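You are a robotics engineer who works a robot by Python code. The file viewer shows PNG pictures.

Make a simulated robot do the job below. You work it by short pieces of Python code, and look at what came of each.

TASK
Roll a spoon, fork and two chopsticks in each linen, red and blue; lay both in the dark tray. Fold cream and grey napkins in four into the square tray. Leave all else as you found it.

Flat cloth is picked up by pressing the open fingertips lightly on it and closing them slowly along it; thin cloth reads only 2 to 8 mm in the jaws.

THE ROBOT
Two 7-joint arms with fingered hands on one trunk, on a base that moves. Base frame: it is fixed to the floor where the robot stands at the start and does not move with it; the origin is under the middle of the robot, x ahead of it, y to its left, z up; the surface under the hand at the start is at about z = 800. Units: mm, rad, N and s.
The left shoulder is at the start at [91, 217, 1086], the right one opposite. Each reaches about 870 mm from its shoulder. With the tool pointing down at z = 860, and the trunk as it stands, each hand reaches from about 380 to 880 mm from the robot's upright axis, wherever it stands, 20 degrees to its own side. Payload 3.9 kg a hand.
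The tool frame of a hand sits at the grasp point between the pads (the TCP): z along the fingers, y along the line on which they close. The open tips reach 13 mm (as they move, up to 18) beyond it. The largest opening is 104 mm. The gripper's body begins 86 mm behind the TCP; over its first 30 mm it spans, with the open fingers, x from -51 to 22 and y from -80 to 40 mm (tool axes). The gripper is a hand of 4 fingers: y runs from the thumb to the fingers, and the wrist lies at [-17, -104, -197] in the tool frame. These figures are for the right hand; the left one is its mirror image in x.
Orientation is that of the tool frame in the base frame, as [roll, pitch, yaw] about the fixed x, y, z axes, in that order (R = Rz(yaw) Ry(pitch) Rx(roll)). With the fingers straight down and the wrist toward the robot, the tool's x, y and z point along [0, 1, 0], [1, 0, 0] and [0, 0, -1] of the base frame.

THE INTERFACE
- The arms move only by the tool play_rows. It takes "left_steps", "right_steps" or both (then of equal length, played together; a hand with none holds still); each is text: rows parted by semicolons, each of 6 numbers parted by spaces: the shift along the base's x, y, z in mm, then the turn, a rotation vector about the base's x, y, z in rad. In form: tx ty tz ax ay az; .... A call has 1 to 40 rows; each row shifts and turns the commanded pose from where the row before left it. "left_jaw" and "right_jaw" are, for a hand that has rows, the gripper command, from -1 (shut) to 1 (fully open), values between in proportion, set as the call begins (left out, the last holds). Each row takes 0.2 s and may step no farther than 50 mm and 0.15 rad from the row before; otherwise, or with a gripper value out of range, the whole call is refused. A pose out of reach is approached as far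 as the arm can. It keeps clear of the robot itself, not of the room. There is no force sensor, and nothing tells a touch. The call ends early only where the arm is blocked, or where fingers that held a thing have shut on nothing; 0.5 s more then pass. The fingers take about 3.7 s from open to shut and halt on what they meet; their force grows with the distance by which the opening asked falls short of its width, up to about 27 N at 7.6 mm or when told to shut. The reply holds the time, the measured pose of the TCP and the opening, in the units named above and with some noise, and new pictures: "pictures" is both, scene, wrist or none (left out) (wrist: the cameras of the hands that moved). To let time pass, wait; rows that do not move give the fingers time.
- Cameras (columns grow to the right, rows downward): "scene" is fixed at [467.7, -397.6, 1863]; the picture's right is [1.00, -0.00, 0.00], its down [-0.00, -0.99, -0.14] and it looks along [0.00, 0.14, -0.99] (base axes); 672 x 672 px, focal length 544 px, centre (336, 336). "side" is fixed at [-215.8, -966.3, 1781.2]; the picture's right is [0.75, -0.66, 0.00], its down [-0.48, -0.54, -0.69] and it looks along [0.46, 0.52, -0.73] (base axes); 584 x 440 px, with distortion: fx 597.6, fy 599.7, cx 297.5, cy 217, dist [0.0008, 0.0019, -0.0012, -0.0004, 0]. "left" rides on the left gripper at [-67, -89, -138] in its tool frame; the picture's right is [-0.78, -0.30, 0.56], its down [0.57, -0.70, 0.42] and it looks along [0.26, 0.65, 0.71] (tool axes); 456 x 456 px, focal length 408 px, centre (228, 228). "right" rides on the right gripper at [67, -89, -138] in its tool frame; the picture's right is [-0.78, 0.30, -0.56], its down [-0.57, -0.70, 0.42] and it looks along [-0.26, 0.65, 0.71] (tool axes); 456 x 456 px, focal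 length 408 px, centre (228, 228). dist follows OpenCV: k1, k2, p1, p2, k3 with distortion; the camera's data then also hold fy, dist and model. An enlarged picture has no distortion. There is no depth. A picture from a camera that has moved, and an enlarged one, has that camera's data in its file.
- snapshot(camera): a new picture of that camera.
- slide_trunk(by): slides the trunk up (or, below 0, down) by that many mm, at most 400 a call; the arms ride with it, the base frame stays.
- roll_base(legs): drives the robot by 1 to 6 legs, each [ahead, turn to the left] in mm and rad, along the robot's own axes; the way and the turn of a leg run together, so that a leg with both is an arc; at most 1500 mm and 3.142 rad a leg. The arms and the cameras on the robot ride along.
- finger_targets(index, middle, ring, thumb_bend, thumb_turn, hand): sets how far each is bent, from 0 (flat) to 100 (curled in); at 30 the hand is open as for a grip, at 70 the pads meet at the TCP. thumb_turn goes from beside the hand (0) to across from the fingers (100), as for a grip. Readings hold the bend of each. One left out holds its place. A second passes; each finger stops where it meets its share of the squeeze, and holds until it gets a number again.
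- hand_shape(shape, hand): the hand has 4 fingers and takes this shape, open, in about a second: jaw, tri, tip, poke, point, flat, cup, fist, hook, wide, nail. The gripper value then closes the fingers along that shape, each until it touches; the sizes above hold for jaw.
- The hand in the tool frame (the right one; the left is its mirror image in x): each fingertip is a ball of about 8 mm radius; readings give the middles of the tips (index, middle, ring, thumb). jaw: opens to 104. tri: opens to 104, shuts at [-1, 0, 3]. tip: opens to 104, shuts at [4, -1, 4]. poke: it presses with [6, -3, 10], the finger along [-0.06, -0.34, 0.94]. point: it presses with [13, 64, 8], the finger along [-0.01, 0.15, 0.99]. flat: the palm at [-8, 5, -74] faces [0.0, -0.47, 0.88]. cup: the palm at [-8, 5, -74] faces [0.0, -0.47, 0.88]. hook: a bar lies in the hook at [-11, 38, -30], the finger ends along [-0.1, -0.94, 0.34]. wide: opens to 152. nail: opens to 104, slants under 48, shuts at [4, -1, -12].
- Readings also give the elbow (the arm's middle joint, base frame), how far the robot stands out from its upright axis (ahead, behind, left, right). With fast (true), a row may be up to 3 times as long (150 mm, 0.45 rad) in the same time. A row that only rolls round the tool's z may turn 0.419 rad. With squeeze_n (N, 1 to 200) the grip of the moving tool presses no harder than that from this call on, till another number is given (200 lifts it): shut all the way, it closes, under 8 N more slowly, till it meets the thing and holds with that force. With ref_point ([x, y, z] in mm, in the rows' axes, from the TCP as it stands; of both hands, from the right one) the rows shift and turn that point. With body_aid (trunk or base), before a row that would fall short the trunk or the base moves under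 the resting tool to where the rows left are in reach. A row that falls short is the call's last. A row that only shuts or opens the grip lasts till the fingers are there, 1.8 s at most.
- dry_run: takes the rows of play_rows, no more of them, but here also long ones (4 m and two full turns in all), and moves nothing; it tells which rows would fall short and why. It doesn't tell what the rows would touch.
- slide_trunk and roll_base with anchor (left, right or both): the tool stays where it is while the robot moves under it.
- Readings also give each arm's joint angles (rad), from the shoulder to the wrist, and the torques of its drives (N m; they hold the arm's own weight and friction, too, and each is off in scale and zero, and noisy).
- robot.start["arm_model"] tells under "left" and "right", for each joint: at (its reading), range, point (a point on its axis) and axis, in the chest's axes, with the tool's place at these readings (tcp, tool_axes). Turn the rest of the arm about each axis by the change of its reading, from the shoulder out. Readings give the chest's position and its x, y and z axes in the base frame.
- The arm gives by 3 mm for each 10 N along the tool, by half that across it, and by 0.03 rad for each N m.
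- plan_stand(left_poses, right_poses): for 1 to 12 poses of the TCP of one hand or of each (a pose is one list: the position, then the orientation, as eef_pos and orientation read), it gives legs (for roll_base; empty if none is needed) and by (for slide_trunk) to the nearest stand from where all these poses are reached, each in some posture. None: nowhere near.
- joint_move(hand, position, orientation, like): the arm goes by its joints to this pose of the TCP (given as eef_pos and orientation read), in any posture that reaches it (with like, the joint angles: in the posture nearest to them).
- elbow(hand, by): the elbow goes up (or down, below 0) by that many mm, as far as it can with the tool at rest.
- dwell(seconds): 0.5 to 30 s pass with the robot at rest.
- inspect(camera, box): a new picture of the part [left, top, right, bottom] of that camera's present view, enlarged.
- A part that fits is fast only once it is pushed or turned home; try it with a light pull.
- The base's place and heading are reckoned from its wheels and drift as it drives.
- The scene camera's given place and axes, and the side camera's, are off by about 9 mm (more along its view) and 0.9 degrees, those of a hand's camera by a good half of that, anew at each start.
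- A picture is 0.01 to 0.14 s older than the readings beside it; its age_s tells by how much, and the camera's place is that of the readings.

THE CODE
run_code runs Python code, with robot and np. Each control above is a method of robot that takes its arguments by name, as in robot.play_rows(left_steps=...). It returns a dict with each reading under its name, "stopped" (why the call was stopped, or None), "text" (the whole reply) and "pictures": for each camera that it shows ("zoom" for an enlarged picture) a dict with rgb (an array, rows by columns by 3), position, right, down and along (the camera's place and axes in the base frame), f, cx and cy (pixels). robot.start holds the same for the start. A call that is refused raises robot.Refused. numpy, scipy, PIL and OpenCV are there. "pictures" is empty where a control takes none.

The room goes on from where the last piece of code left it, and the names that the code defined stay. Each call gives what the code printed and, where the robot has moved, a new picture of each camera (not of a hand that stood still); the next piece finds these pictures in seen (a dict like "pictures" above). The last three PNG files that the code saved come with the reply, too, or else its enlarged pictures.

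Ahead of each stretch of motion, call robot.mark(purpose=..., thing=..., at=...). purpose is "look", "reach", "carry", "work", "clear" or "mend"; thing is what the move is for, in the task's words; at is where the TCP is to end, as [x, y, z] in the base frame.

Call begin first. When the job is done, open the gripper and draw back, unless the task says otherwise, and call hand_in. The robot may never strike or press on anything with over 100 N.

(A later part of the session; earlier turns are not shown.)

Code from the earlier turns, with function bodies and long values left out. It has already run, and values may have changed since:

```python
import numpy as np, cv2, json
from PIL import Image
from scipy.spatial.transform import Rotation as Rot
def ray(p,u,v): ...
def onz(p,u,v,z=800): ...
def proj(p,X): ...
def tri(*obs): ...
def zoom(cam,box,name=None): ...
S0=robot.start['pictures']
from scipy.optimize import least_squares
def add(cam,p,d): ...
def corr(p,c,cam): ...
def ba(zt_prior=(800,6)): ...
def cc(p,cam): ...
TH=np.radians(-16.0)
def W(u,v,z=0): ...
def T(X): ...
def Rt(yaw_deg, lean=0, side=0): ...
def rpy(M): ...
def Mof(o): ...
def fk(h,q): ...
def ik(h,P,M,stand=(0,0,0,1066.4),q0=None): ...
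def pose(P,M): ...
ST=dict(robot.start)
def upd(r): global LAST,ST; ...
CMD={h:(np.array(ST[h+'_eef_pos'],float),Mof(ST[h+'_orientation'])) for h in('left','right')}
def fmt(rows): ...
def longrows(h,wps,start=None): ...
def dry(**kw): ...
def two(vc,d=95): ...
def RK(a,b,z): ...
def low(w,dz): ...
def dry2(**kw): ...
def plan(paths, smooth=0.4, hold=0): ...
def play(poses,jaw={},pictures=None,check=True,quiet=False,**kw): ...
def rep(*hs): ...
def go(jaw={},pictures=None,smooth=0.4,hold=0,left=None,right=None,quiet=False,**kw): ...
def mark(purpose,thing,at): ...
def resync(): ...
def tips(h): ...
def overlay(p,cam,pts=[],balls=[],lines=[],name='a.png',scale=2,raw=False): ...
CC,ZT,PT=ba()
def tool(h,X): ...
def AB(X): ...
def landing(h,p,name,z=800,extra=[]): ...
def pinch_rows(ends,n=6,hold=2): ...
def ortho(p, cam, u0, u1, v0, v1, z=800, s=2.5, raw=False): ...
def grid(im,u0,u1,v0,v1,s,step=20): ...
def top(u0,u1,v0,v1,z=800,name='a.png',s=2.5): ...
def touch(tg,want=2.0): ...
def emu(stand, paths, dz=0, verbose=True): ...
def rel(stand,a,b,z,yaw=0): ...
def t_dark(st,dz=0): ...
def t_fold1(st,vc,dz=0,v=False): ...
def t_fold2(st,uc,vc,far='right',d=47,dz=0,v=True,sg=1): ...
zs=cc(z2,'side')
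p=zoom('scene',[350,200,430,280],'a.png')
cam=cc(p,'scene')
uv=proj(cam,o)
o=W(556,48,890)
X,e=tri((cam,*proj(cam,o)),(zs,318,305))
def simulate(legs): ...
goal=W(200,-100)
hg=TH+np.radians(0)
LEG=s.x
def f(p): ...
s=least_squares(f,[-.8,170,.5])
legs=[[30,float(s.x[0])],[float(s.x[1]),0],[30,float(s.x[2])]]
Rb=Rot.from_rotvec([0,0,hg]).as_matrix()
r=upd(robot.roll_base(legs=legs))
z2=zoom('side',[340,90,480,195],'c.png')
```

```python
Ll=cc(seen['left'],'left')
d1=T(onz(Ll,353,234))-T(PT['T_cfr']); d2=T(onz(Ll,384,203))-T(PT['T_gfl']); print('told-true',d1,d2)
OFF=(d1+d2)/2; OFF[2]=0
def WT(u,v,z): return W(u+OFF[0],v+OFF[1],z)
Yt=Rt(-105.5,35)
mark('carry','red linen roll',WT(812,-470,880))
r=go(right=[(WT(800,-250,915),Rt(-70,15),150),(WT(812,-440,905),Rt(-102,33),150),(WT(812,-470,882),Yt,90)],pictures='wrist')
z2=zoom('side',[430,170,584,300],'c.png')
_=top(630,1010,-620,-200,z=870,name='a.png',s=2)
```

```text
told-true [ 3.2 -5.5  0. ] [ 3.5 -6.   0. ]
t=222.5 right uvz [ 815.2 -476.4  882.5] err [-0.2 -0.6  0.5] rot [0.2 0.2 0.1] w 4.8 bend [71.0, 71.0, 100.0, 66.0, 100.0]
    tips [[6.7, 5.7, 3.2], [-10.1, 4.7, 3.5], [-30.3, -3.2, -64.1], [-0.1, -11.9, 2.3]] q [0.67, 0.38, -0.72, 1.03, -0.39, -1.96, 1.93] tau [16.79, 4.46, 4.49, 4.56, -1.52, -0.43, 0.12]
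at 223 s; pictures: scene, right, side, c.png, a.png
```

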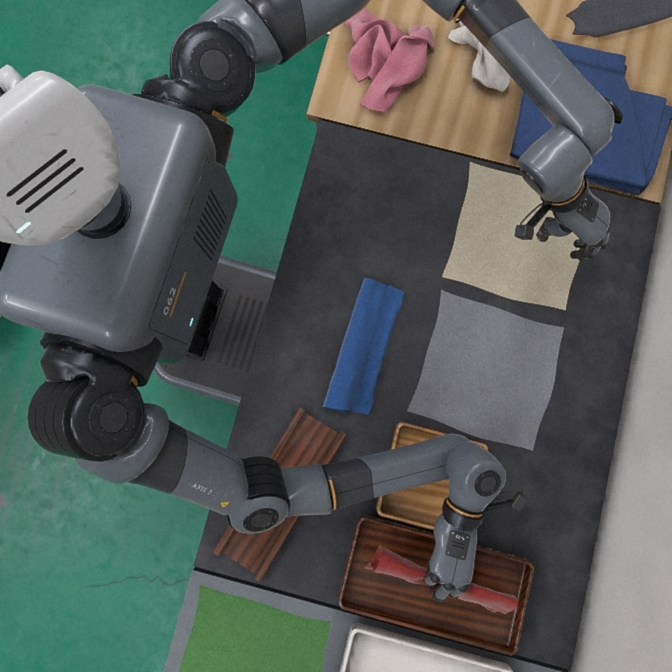

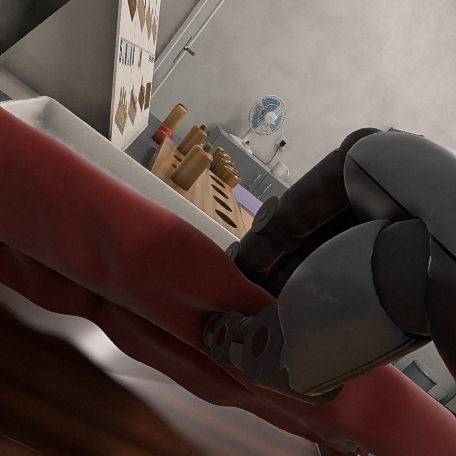

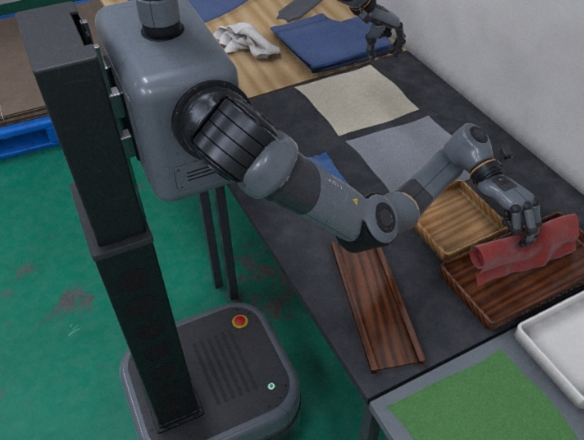

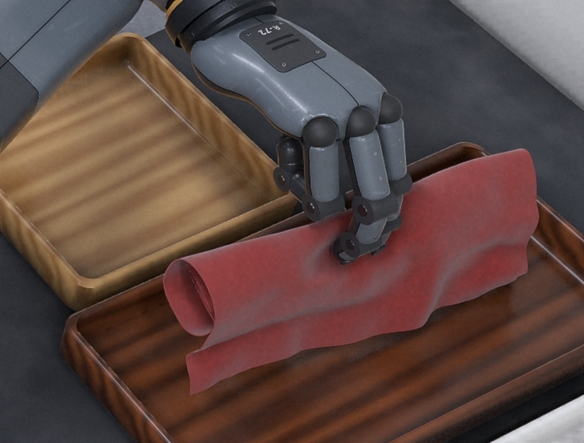

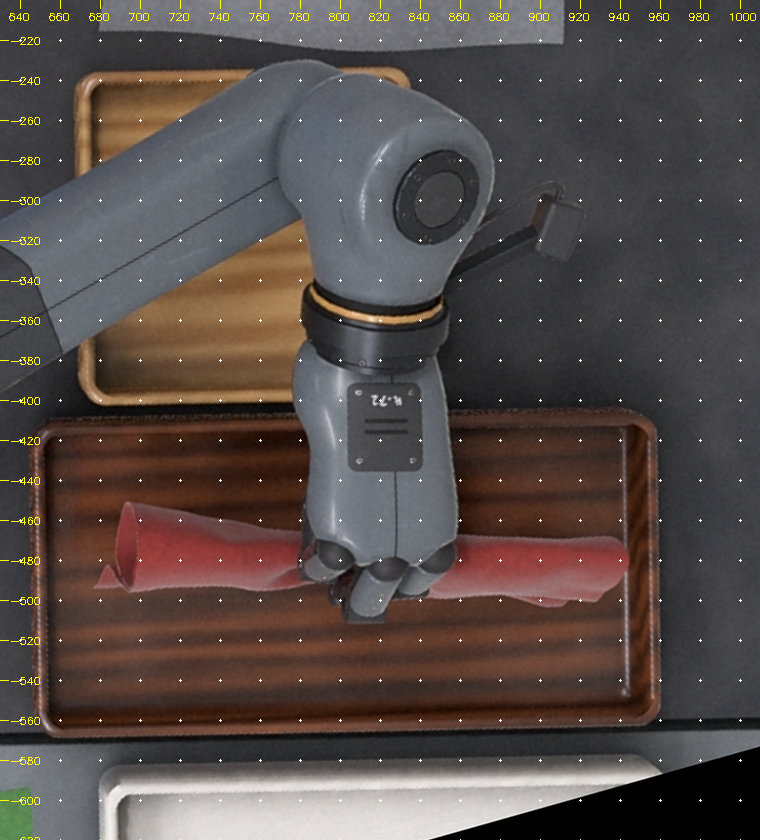

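```python
zs=cc(z2,'side'); cam=cc(S0['scene'],'scene')
X,e=tri((cam,*proj(cam,W(677,-494,870))),(zs,192,395)); print('tail corner',T(X),e)
X,e=tri((cam,*proj(cam,W(694,-474,870))),(zs,190,298)); print('near end centre',T(X),e)
X,e=tri((cam,*proj(cam,W(941,-480,870))),(zs,528,160)); print('far end top',T(X),e)
Yt=Rt(-102.3,35)
mark('carry','red linen roll',WT(811,-527,834))
r=go(right=[(WT(811,-468,866),Yt,70),(WT(811,-495,846),Yt,60),(WT(811,-527,838),Yt,50)],pictures='wrist')
z2=zoom('side',[430,190,584,320],'c.png')
_=top(630,1010,-620,-380,z=828,name='a.png',s=2)
print(ST['right_elbow'])
```

```text
tail corner [ 681.5 -503.   833.9] [0.1, 0.1]
near end centre [ 692.6 -471.6  880.8] [0.1, 0.1]
far end top [ 937.1 -477.8  883.5] [1.5, 1.5]
t=226.4 right uvz [ 814.5 -533.4  838.7] err [ 0.1 -0.6  0.7] rot [0.  0.1 0.2] w 4.8 bend [71.0, 71.0, 100.0, 66.0, 100.0]
    tips [[6.7, 5.7, 3.2], [-10.1, 4.7, 3.5], [-30.3, -3.2, -64.1], [-0.1, -11.9, 2.3]] q [0.6, 0.45, -0.72, 0.97, -0.39, -1.77, 1.98] tau [16.37, 5.85, 4.23, 3.91, -1.31, -0.35, 0.16]
[323.0, -534.0, 1010.9]
at 227 s; pictures: scene, right, side, c.png, a.png
```

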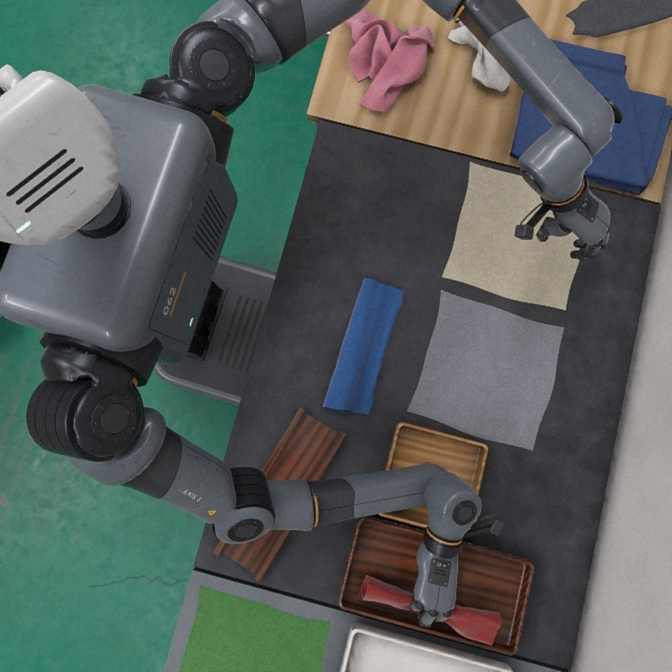

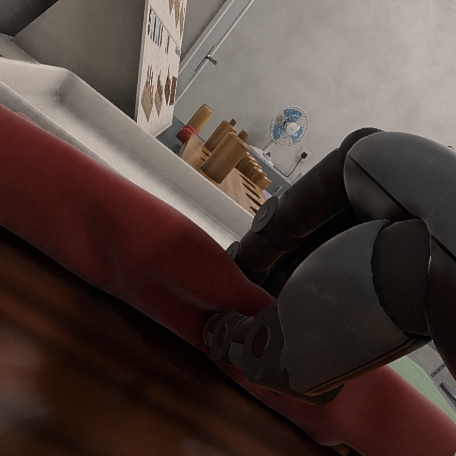

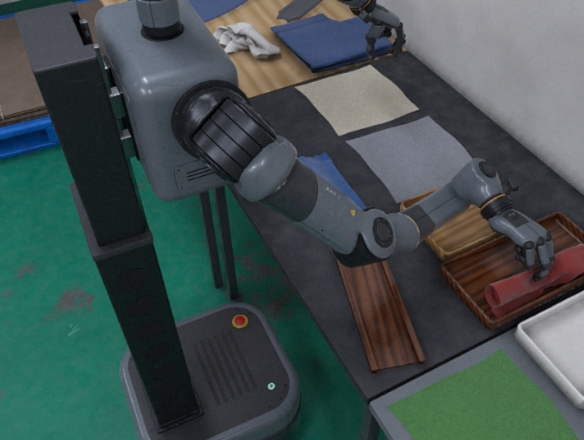

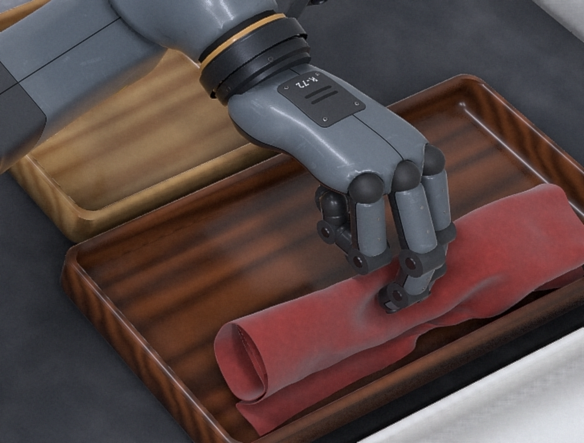

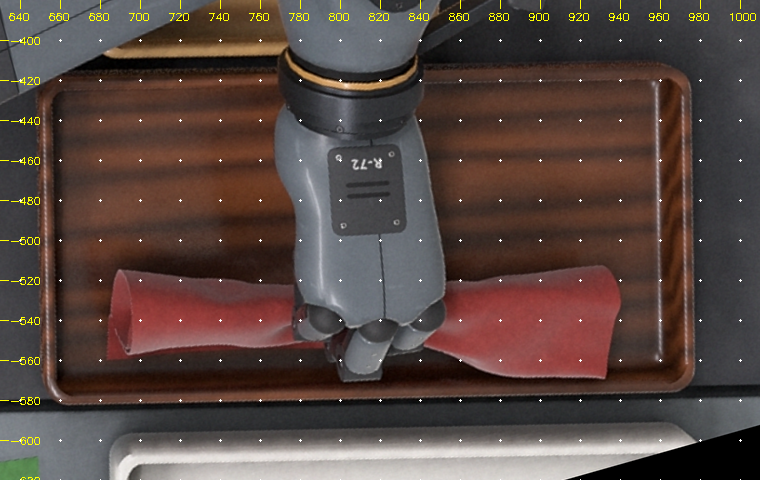

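```python
mark('mend','red linen roll',WT(811,-522,841))
r=go(right=[(WT(812,-490,862),Yt,80),(WT(813,-432,872),Yt,90)],quiet=True)
a=zoom('side',[430,170,584,300],'b.png')
r=go(right=[(WT(813,-436,861),Yt,50),(WT(812,-490,850),Yt,55),(WT(811,-522,841),Yt,50)],pictures='wrist')
z2=zoom('side',[430,190,584,320],'c.png')
_=top(630,1010,-620,-380,z=828,name='a.png',s=2)
```

```text
t=233.2 right uvz [ 813.7 -528.8  841.8] err [-0.7 -1.1  0.8] rot [-0.1 -0.   0.1] w 4.8 bend [71.0, 71.0, 100.0, 66.0, 100.0]
    tips [[6.7, 5.7, 3.2], [-10.1, 4.7, 3.5], [-30.3, -3.2, -64.1], [-0.1, -11.9, 2.3]] q [0.6, 0.46, -0.74, 0.99, -0.37, -1.79, 1.98] tau [15.54, 5.14, 4.22, 3.21, -1.38, -0.52, 0.18]
at 234 s; pictures: scene, right, side, b.png, c.png, a.png
```

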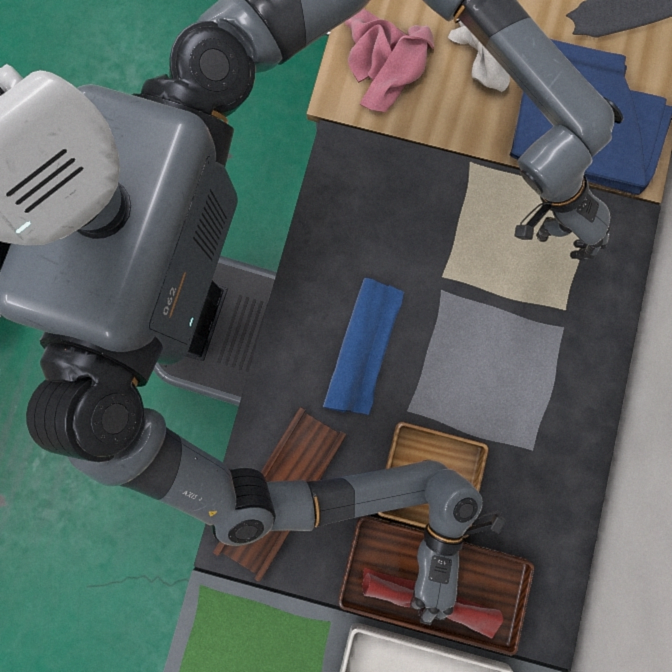

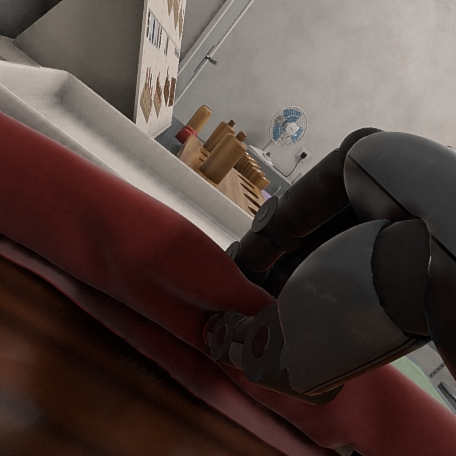

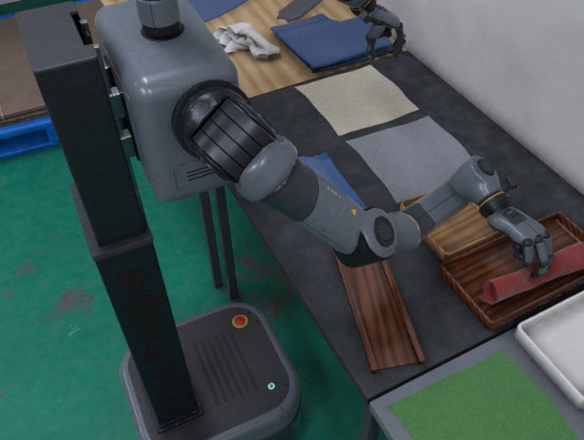

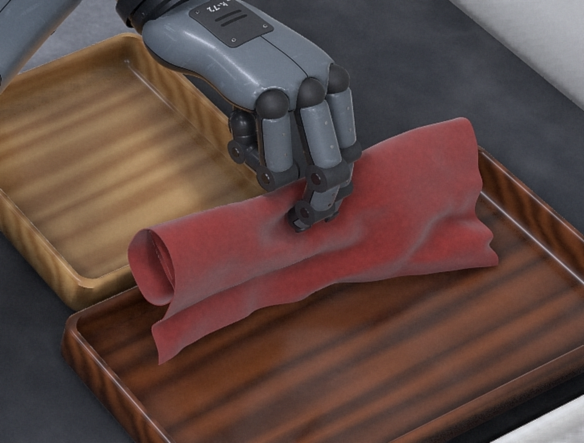

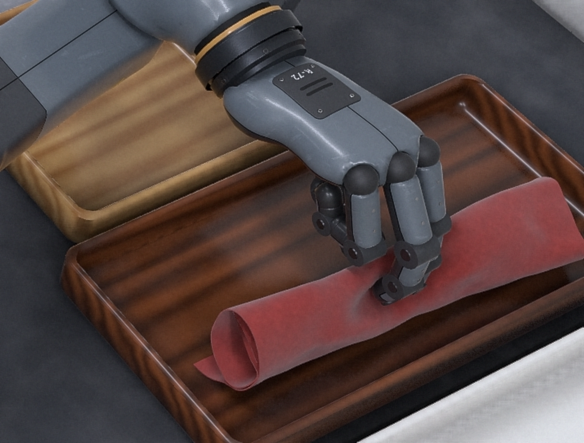

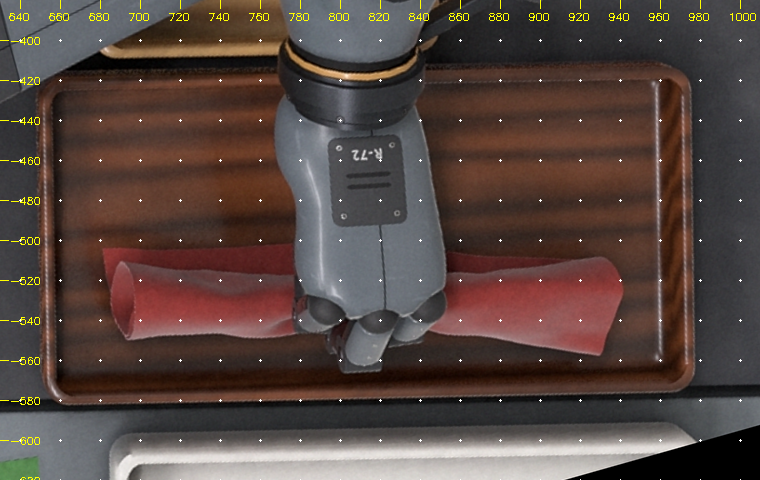

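```python
mark('carry','red linen roll',WT(811,-529,826))
r=go(right=[(WT(811,-529,834),Yt,30),(WT(811,-529,827),Yt,20)],smooth=0.2)
mark('clear','red linen roll',WT(811,-500,870))
r=go(right=[(WT(811,-533,830),Yt,-0.9)],smooth=0.2,jaw={'right':40},hold=1)
b=zoom('side',[430,190,584,320],'b.png')
r=go(right=[(WT(811,-520,852),Yt,60),(WT(808,-490,885),Rt(-100,28),100)],pictures='wrist')
z2=zoom('side',[460,220,584,330],'c.png')
_=top(630,1010,-620,-380,z=820,name='a.png',s=2)
```

```text
t=235.9 right uvz [ 814.3 -534.2  833.7] err [-0.1  0.5  6.7] rot [-0.4 -0.   0.2] w 5.6 bend [71.0, 71.0, 100.0, 66.0, 100.0]
    tips [[7.7, 6.9, 2.9], [-10.1, 4.7, 3.5], [-30.3, -3.2, -64.1], [0.1, -9.8, 1.8]] q [0.61, 0.45, -0.75, 0.94, -0.37, -1.76, 2.0] tau [11.01, 3.07, 3.69, 2.59, 0.75, 0.29, 0.1]
t=238.7 right uvz [ 814.3 -540.7  836.9] err [-0.1 -1.9  6.9] rot [-0.1 -0.3  0. ] w 42.4 bend [54.0, 55.0, 95.0, 53.0, 100.0]
    tips [[8.7, 28.3, 3.1], [-10.7, 27.6, 4.6], [-30.5, -6.9, -53.6], [-0.5, -29.2, 2.8]] q [0.6, 0.46, -0.74, 0.96, -0.37, -1.75, 1.99] tau [9.78, 1.42, 2.63, 3.23, 1.1, 0.37, -0.12]
t=241.3 right uvz [ 811.5 -496.9  885.8] err [ 0.1 -1.1  0.8] rot [ 0.2  0.1 -0.1] w 40.0 bend [54.0, 55.0, 95.0, 56.0, 100.0]
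    tips [[8.7, 28.3, 3.1], [-10.7, 27.6, 4.6], [-30.5, -6.9, -53.6], [-0.5, -29.2, 2.8]] q [0.57, 0.49, -0.65, 1.24, -0.34, -1.88, 1.84] tau [15.7, 4.73, 5.09, 4.66, -1.27, -0.26, 0.1]
at 242 s; pictures: scene, right, side, b.png, c.png, a.png
```

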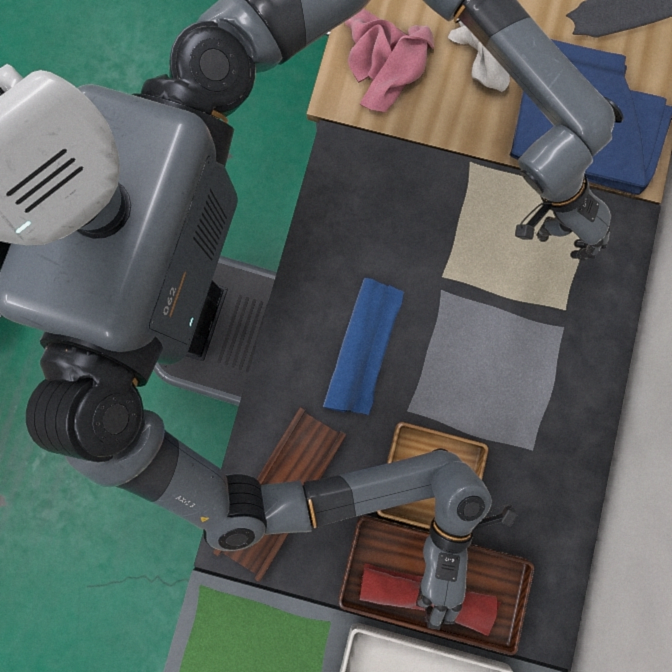

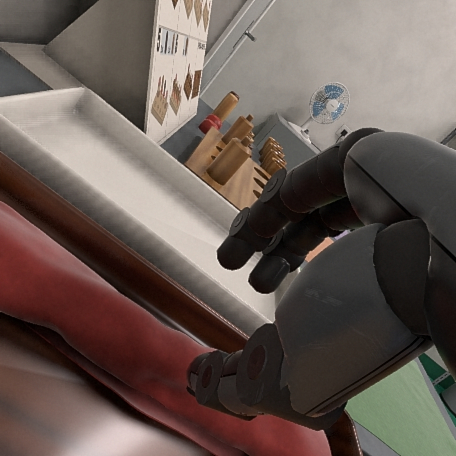

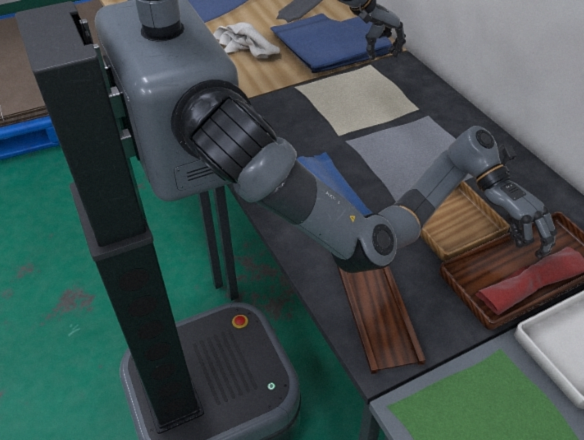

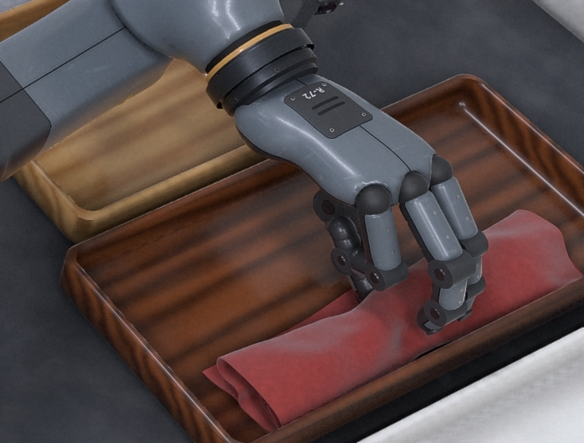

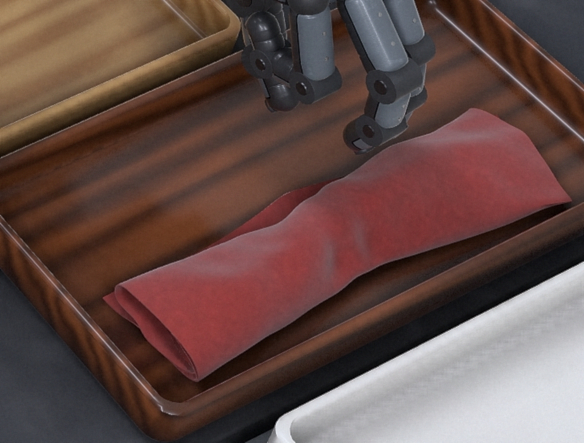

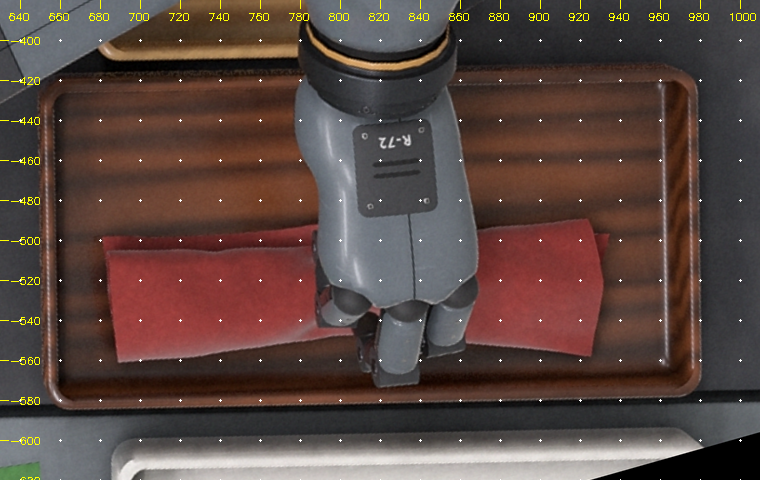

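```python
Yb=Rt(-17.7)
mark('reach','blue linen roll',WT(555,-121,850))
r=go(right=[(WT(700,-330,900),Rt(-62,12),200),(WT(560,-135,878),Rt(-20,0),200),(WT(555,-121,850),Yb,120)],jaw={'right':56},pictures='wrist')
landing('right',r['pictures']['right'],'a.png',z=803)
_=top(630,1010,-620,-380,z=820,name='b.png',s=2)
z2=zoom('side',[470,225,584,325],'c.png')
```

```text
t=245.3 right uvz [ 557.7 -127.5  850. ] err [-0.7 -0.8  0. ] rot [-0.1  0.1  0.3] w 53.6 bend [49.0, 49.0, 95.0, 49.0, 100.0]
    tips [[9.7, 34.0, 3.9], [-10.8, 35.6, 4.3], [-30.5, -6.9, -53.6], [0.5, -36.9, 2.8]] q [0.19, 0.53, -1.23, 2.27, -0.28, -1.66, 1.31] tau [5.96, -0.96, 3.26, 6.92, -1.46, 0.25, 0.08]
right tips uvz [[591.8759471125599, -118.67494851404149, 846.0264626683232], [592.9717133352384, -139.20878839315918, 845.6649157087277], [520.7734231769813, -126.12980952713012, 847.2577779269012]]
at 245 s; pictures: scene, right, side, a.png, b.png, c.png
```

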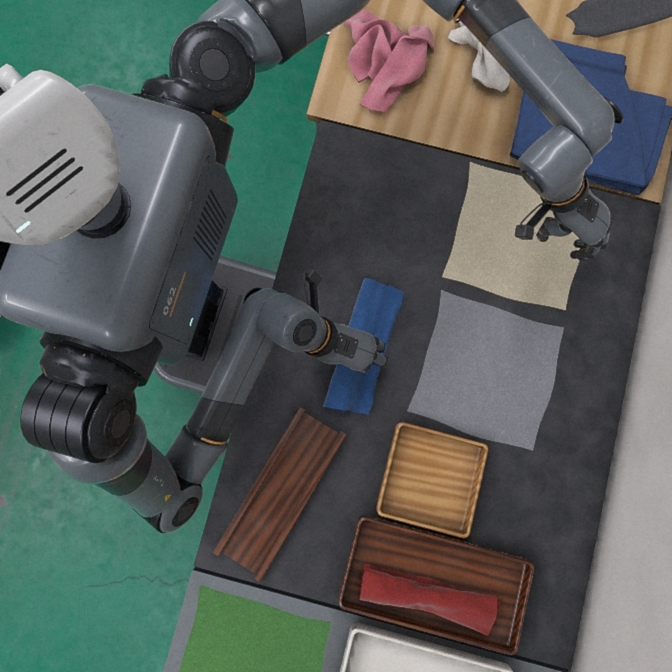

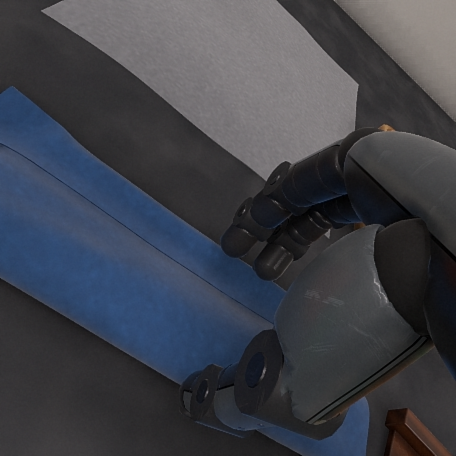

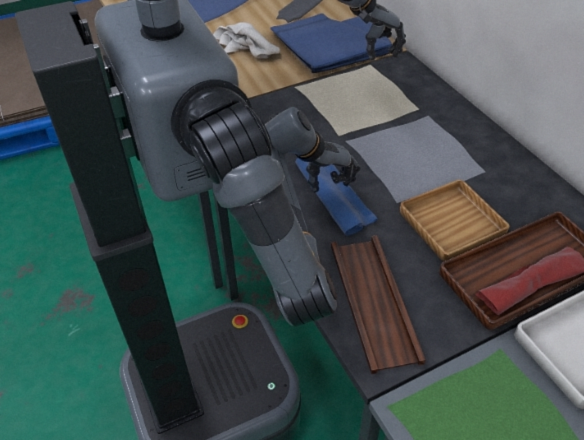

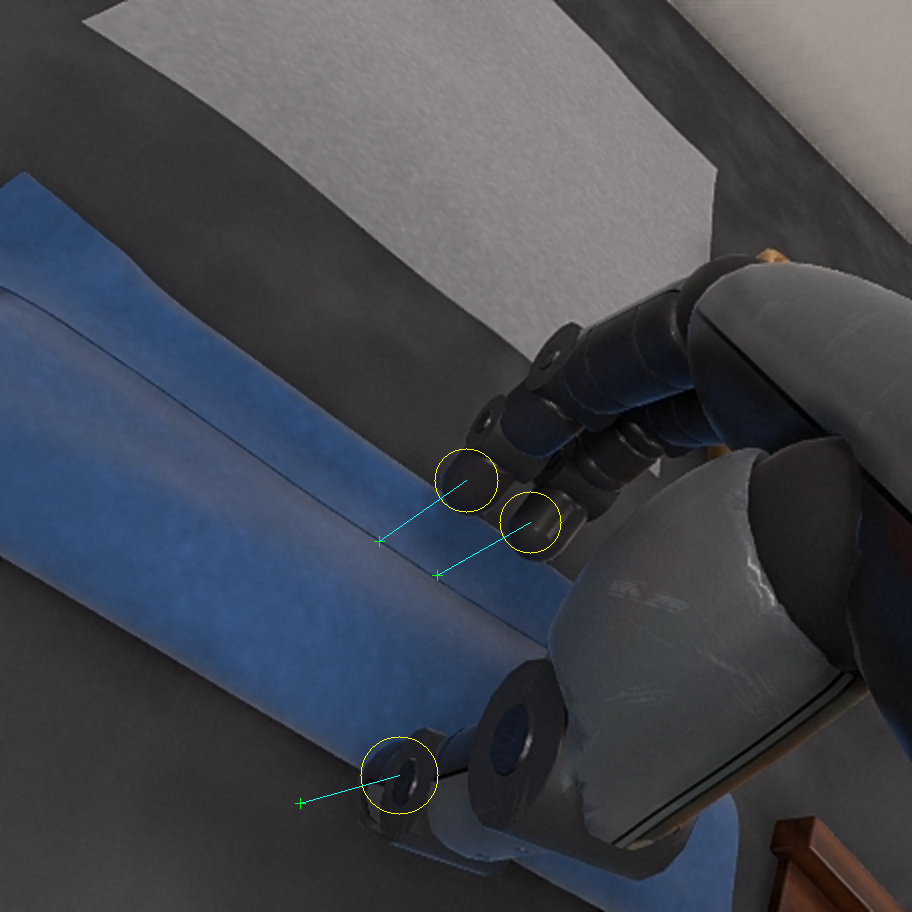

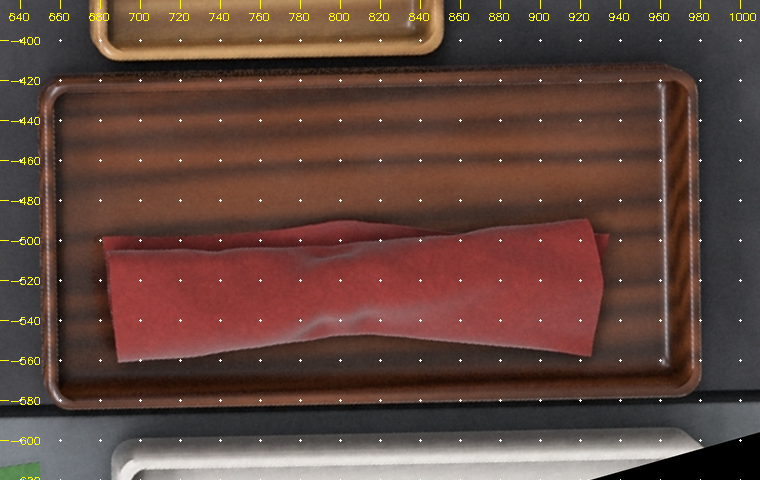

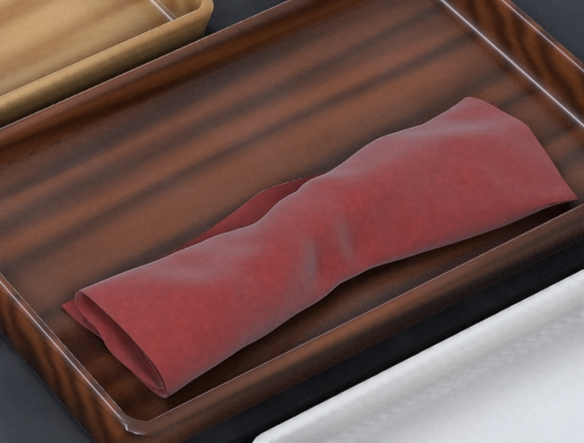

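```python
mark('reach','blue linen roll',WT(553,-121,815))
r=go(right=[(WT(553,-121,828),Yb,80),(WT(553,-121,815),Yb,35)])
r=play({'right':[CMD['right']]*3},jaw={'right':0},squeeze_n=6,pictures='wrist',check=False)
b=r['pictures']['right']['rgb']
mark('carry','blue linen roll',WT(560,-130,900))
r=go(right=[(WT(554,-121,835),Yb,45),(WT(560,-128,900),Yb,90)],pictures='wrist')
Image.fromarray(np.hstack([b,r['pictures']['right']['rgb']])).save('b.png')
z2=zoom('side',[280,120,400,230],'c.png')
_=top(460,680,-300,40,z=890,name='a.png',s=2)
```

```text
t=246.7 right uvz [ 556.3 -127.4  815.4] err [-0.1 -0.7  0.4] rot [0.  0.1 0.3] w 53.6 bend [49.0, 49.0, 95.0, 49.0, 100.0]
    tips [[9.7, 34.0, 3.9], [-10.8, 35.6, 4.3], [-30.5, -6.9, -53.6], [0.5, -36.9, 2.8]] q [0.16, 0.55, -1.25, 2.19, -0.31, -1.56, 1.34] tau [5.35, -2.03, 3.27, 6.65, -1.43, 0.16, 0.13]
t=249.2 right uvz [ 556.2 -127.3  816.8] err [-0.1 -0.6  1.8] rot [0.  0.1 0.2] w 22.0 bend [61.0, 62.0, 100.0, 61.0, 100.0]
    tips [[8.1, 18.6, 3.5], [-10.6, 18.1, 4.4], [-29.9, -6.1, -60.2], [0.1, -20.0, 2.6]] q [0.16, 0.55, -1.25, 2.19, -0.31, -1.57, 1.34] tau [4.76, -0.85, 2.28, 5.9, -0.74, -0.09, 0.08]
t=251.6 right uvz [ 562.5 -134.6  900.5] err [-0.9 -0.8  0.5] rot [-0.1  0.1  0.2] w 14.8 bend [67.0, 67.0, 100.0, 65.0, 100.0]
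    tips [[8.0, 12.3, 3.1], [-10.5, 12.7, 2.9], [-30.4, -3.8, -63.6], [-0.1, -12.6, 1.2]] q [0.24, 0.51, -1.16, 2.38, -0.22, -1.8, 1.24] tau [7.12, -1.36, 3.65, 6.57, -1.35, 0.21, 0.14]
at 253 s; pictures: scene, right, side, b.png, c.png, a.png
```

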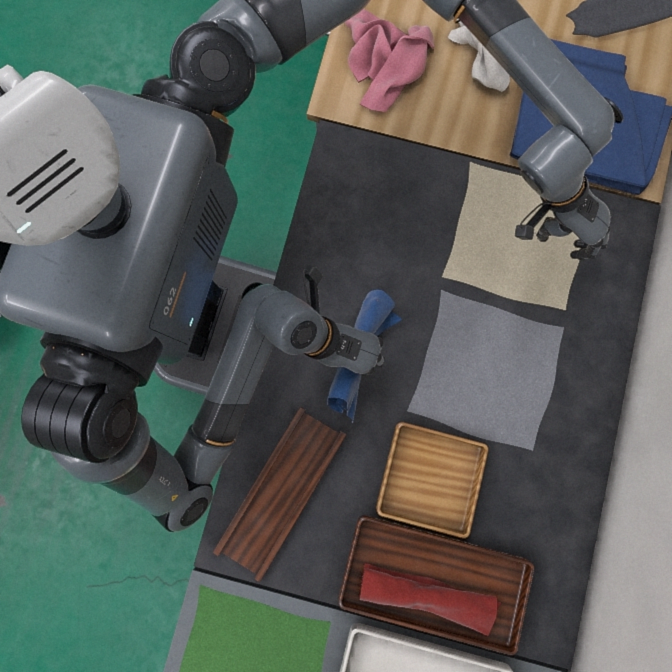

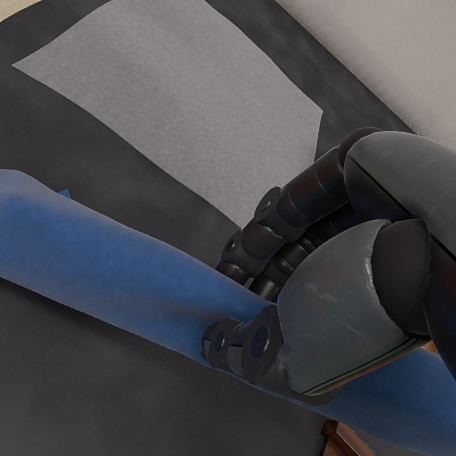

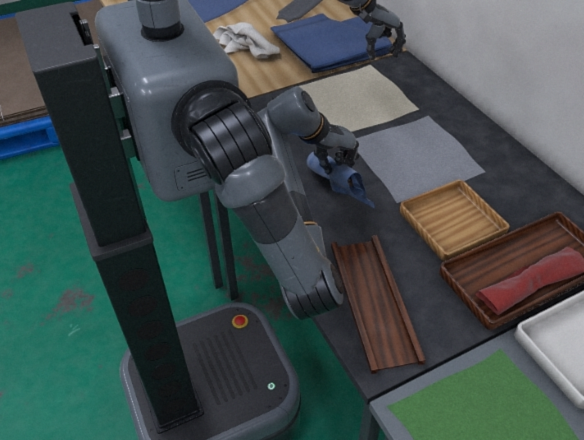

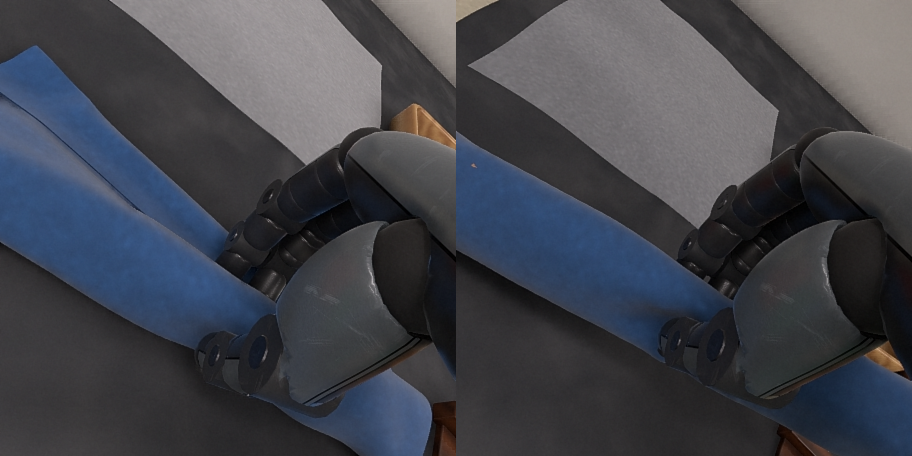

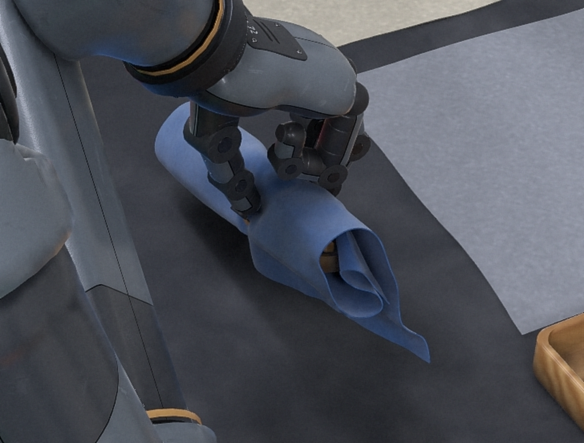

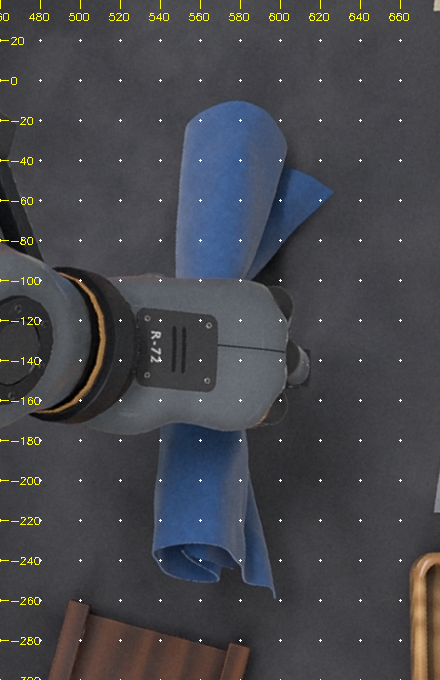

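```python
zs=cc(z2,'side'); cam=cc(S0['scene'],'scene')
print(T(tri((cam,*proj(cam,W(578,-11,890))),(zs,180,103))[0]),T(tri((cam,*proj(cam,W(560,-232,890))),(zs,352,229))[0]))
a=zoom('side',[280,120,400,230],'b.png')
mark('mend','blue linen roll',WT(540,-121,824))
r=go(right=[(WT(553,-124,865),Yb,80),(WT(540,-121,835),Yb,60),(WT(540,-121,824),Yb,30)],jaw={'right':0},squeeze_n=9,pictures='wrist')
z2=zoom('side',[280,130,400,240],'c.png')
_=top(460,680,-300,40,z=815,name='a.png',s=2)
```

```text
[578.   -2.  855.8] [ 557.5 -231.5  951. ]
t=256.0 right uvz [ 542.6 -127.9  824.2] err [-0.8 -1.1  0.2] rot [0.  0.1 0.2] w 7.2 bend [67.0, 67.0, 100.0, 67.0, 100.0]
    tips [[7.9, 11.0, 4.3], [-10.8, 11.3, 4.1], [-29.2, -4.2, -64.6], [-0.4, -13.9, 3.6]] q [0.16, 0.56, -1.28, 2.24, -0.33, -1.6, 1.35] tau [4.8, -0.44, 2.98, 6.95, -1.34, 0.2, 0.11]
at 257 s; pictures: scene, right, side, b.png, c.png, a.png
```

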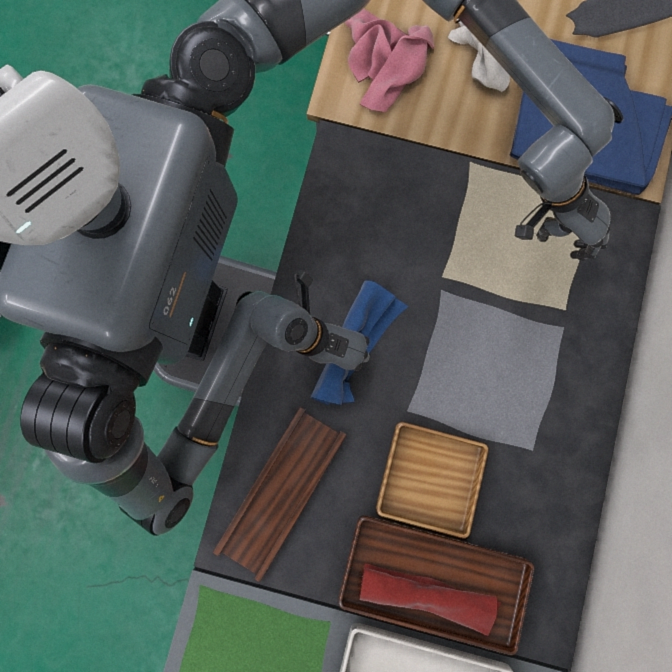

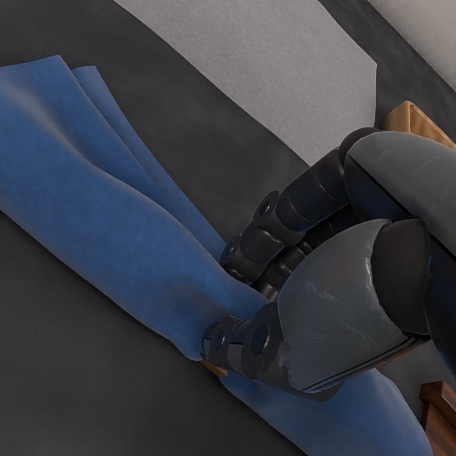

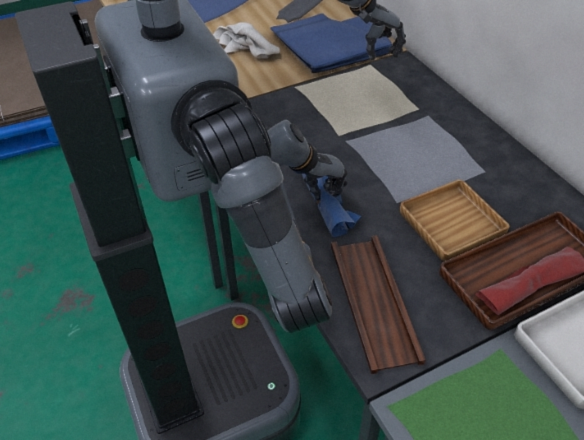

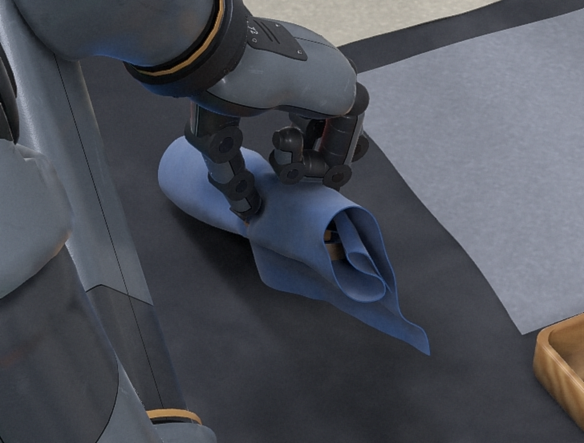

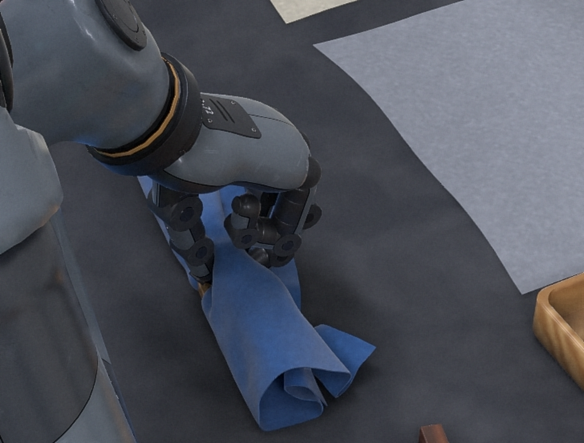

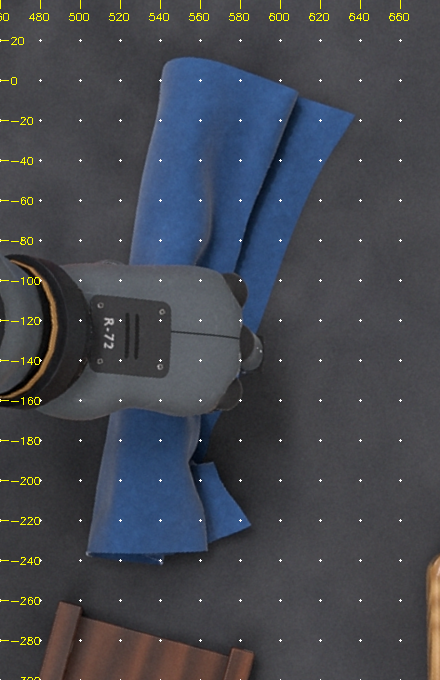

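```python
a=zoom('right',[150,300,290,440],'b.png')
mark('mend','blue linen roll',WT(542,-121,826))
r=go(right=[(WT(541,-121,825),Yb,-1.2)],jaw={'right':58},hold=2,pictures='wrist')
a=zoom('right',[100,200,356,456],'c.png')
_=top(460,680,-300,40,z=815,name='a.png',s=2)
```

```text
t=262.1 right uvz [ 543.9 -127.7  825.2] err [-0.5 -1.   0.2] rot [0.  0.1 0.2] w 56.8 bend [48.0, 48.0, 95.0, 50.0, 100.0]
    tips [[9.5, 37.8, 3.8], [-11.5, 36.5, 3.8], [-30.4, -7.0, -54.4], [0.4, -38.0, 2.3]] q [0.16, 0.56, -1.27, 2.24, -0.33, -1.6, 1.35] tau [5.33, -0.98, 3.09, 6.93, -1.42, 0.14, 0.14]
at 262 s; pictures: scene, right, side, b.png, c.png, a.png
```

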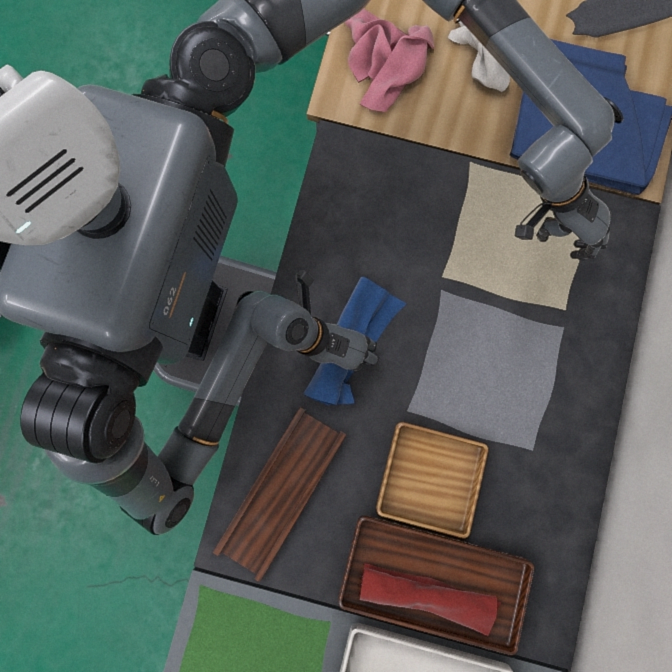

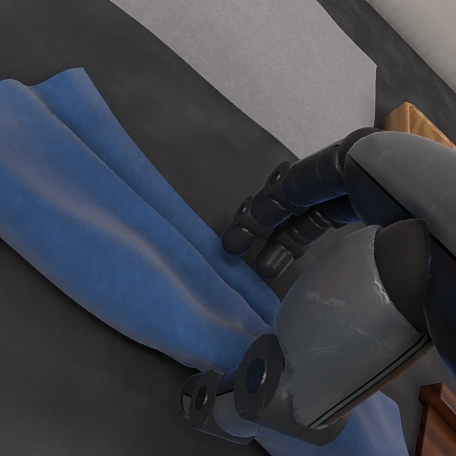

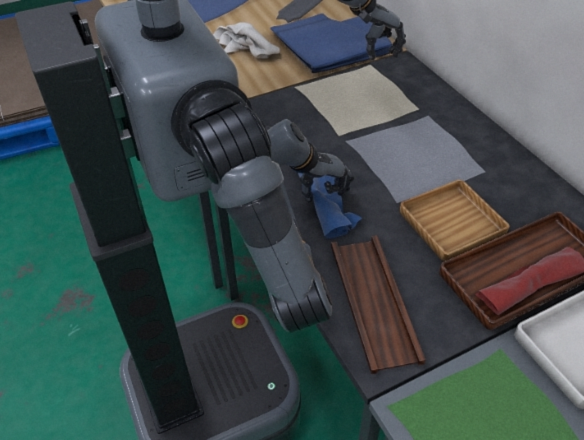

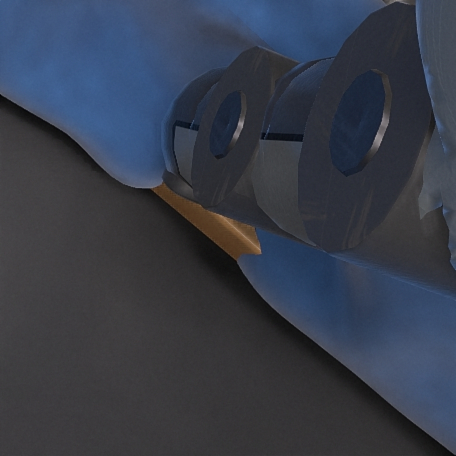

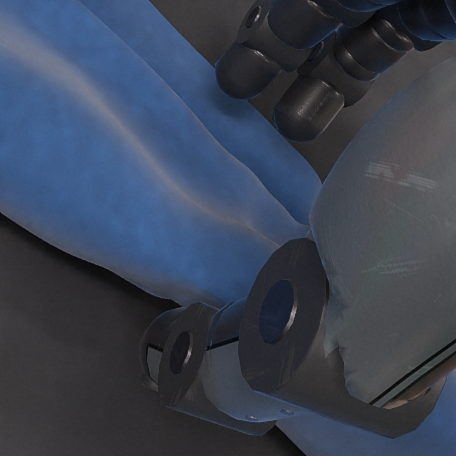

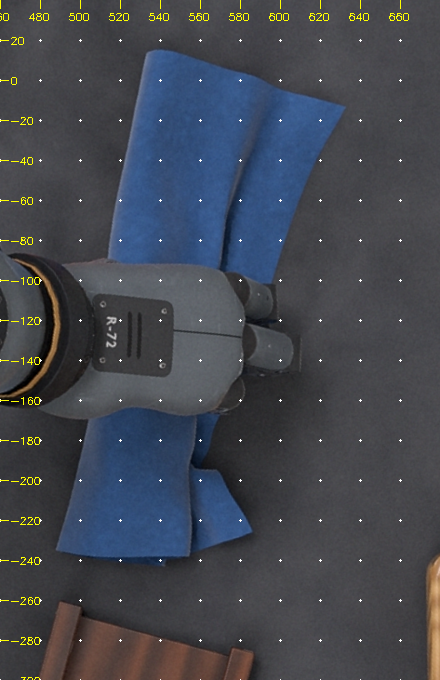

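```python
a=zoom('side',[295,165,392,245],'a.png')
b=zoom('scene',[295,350,375,420],'b.png')
c=zoom('scene',[335,265,415,345],'c.png')
```

```text
at 262 s; pictures: a.png, b.png, c.png
```

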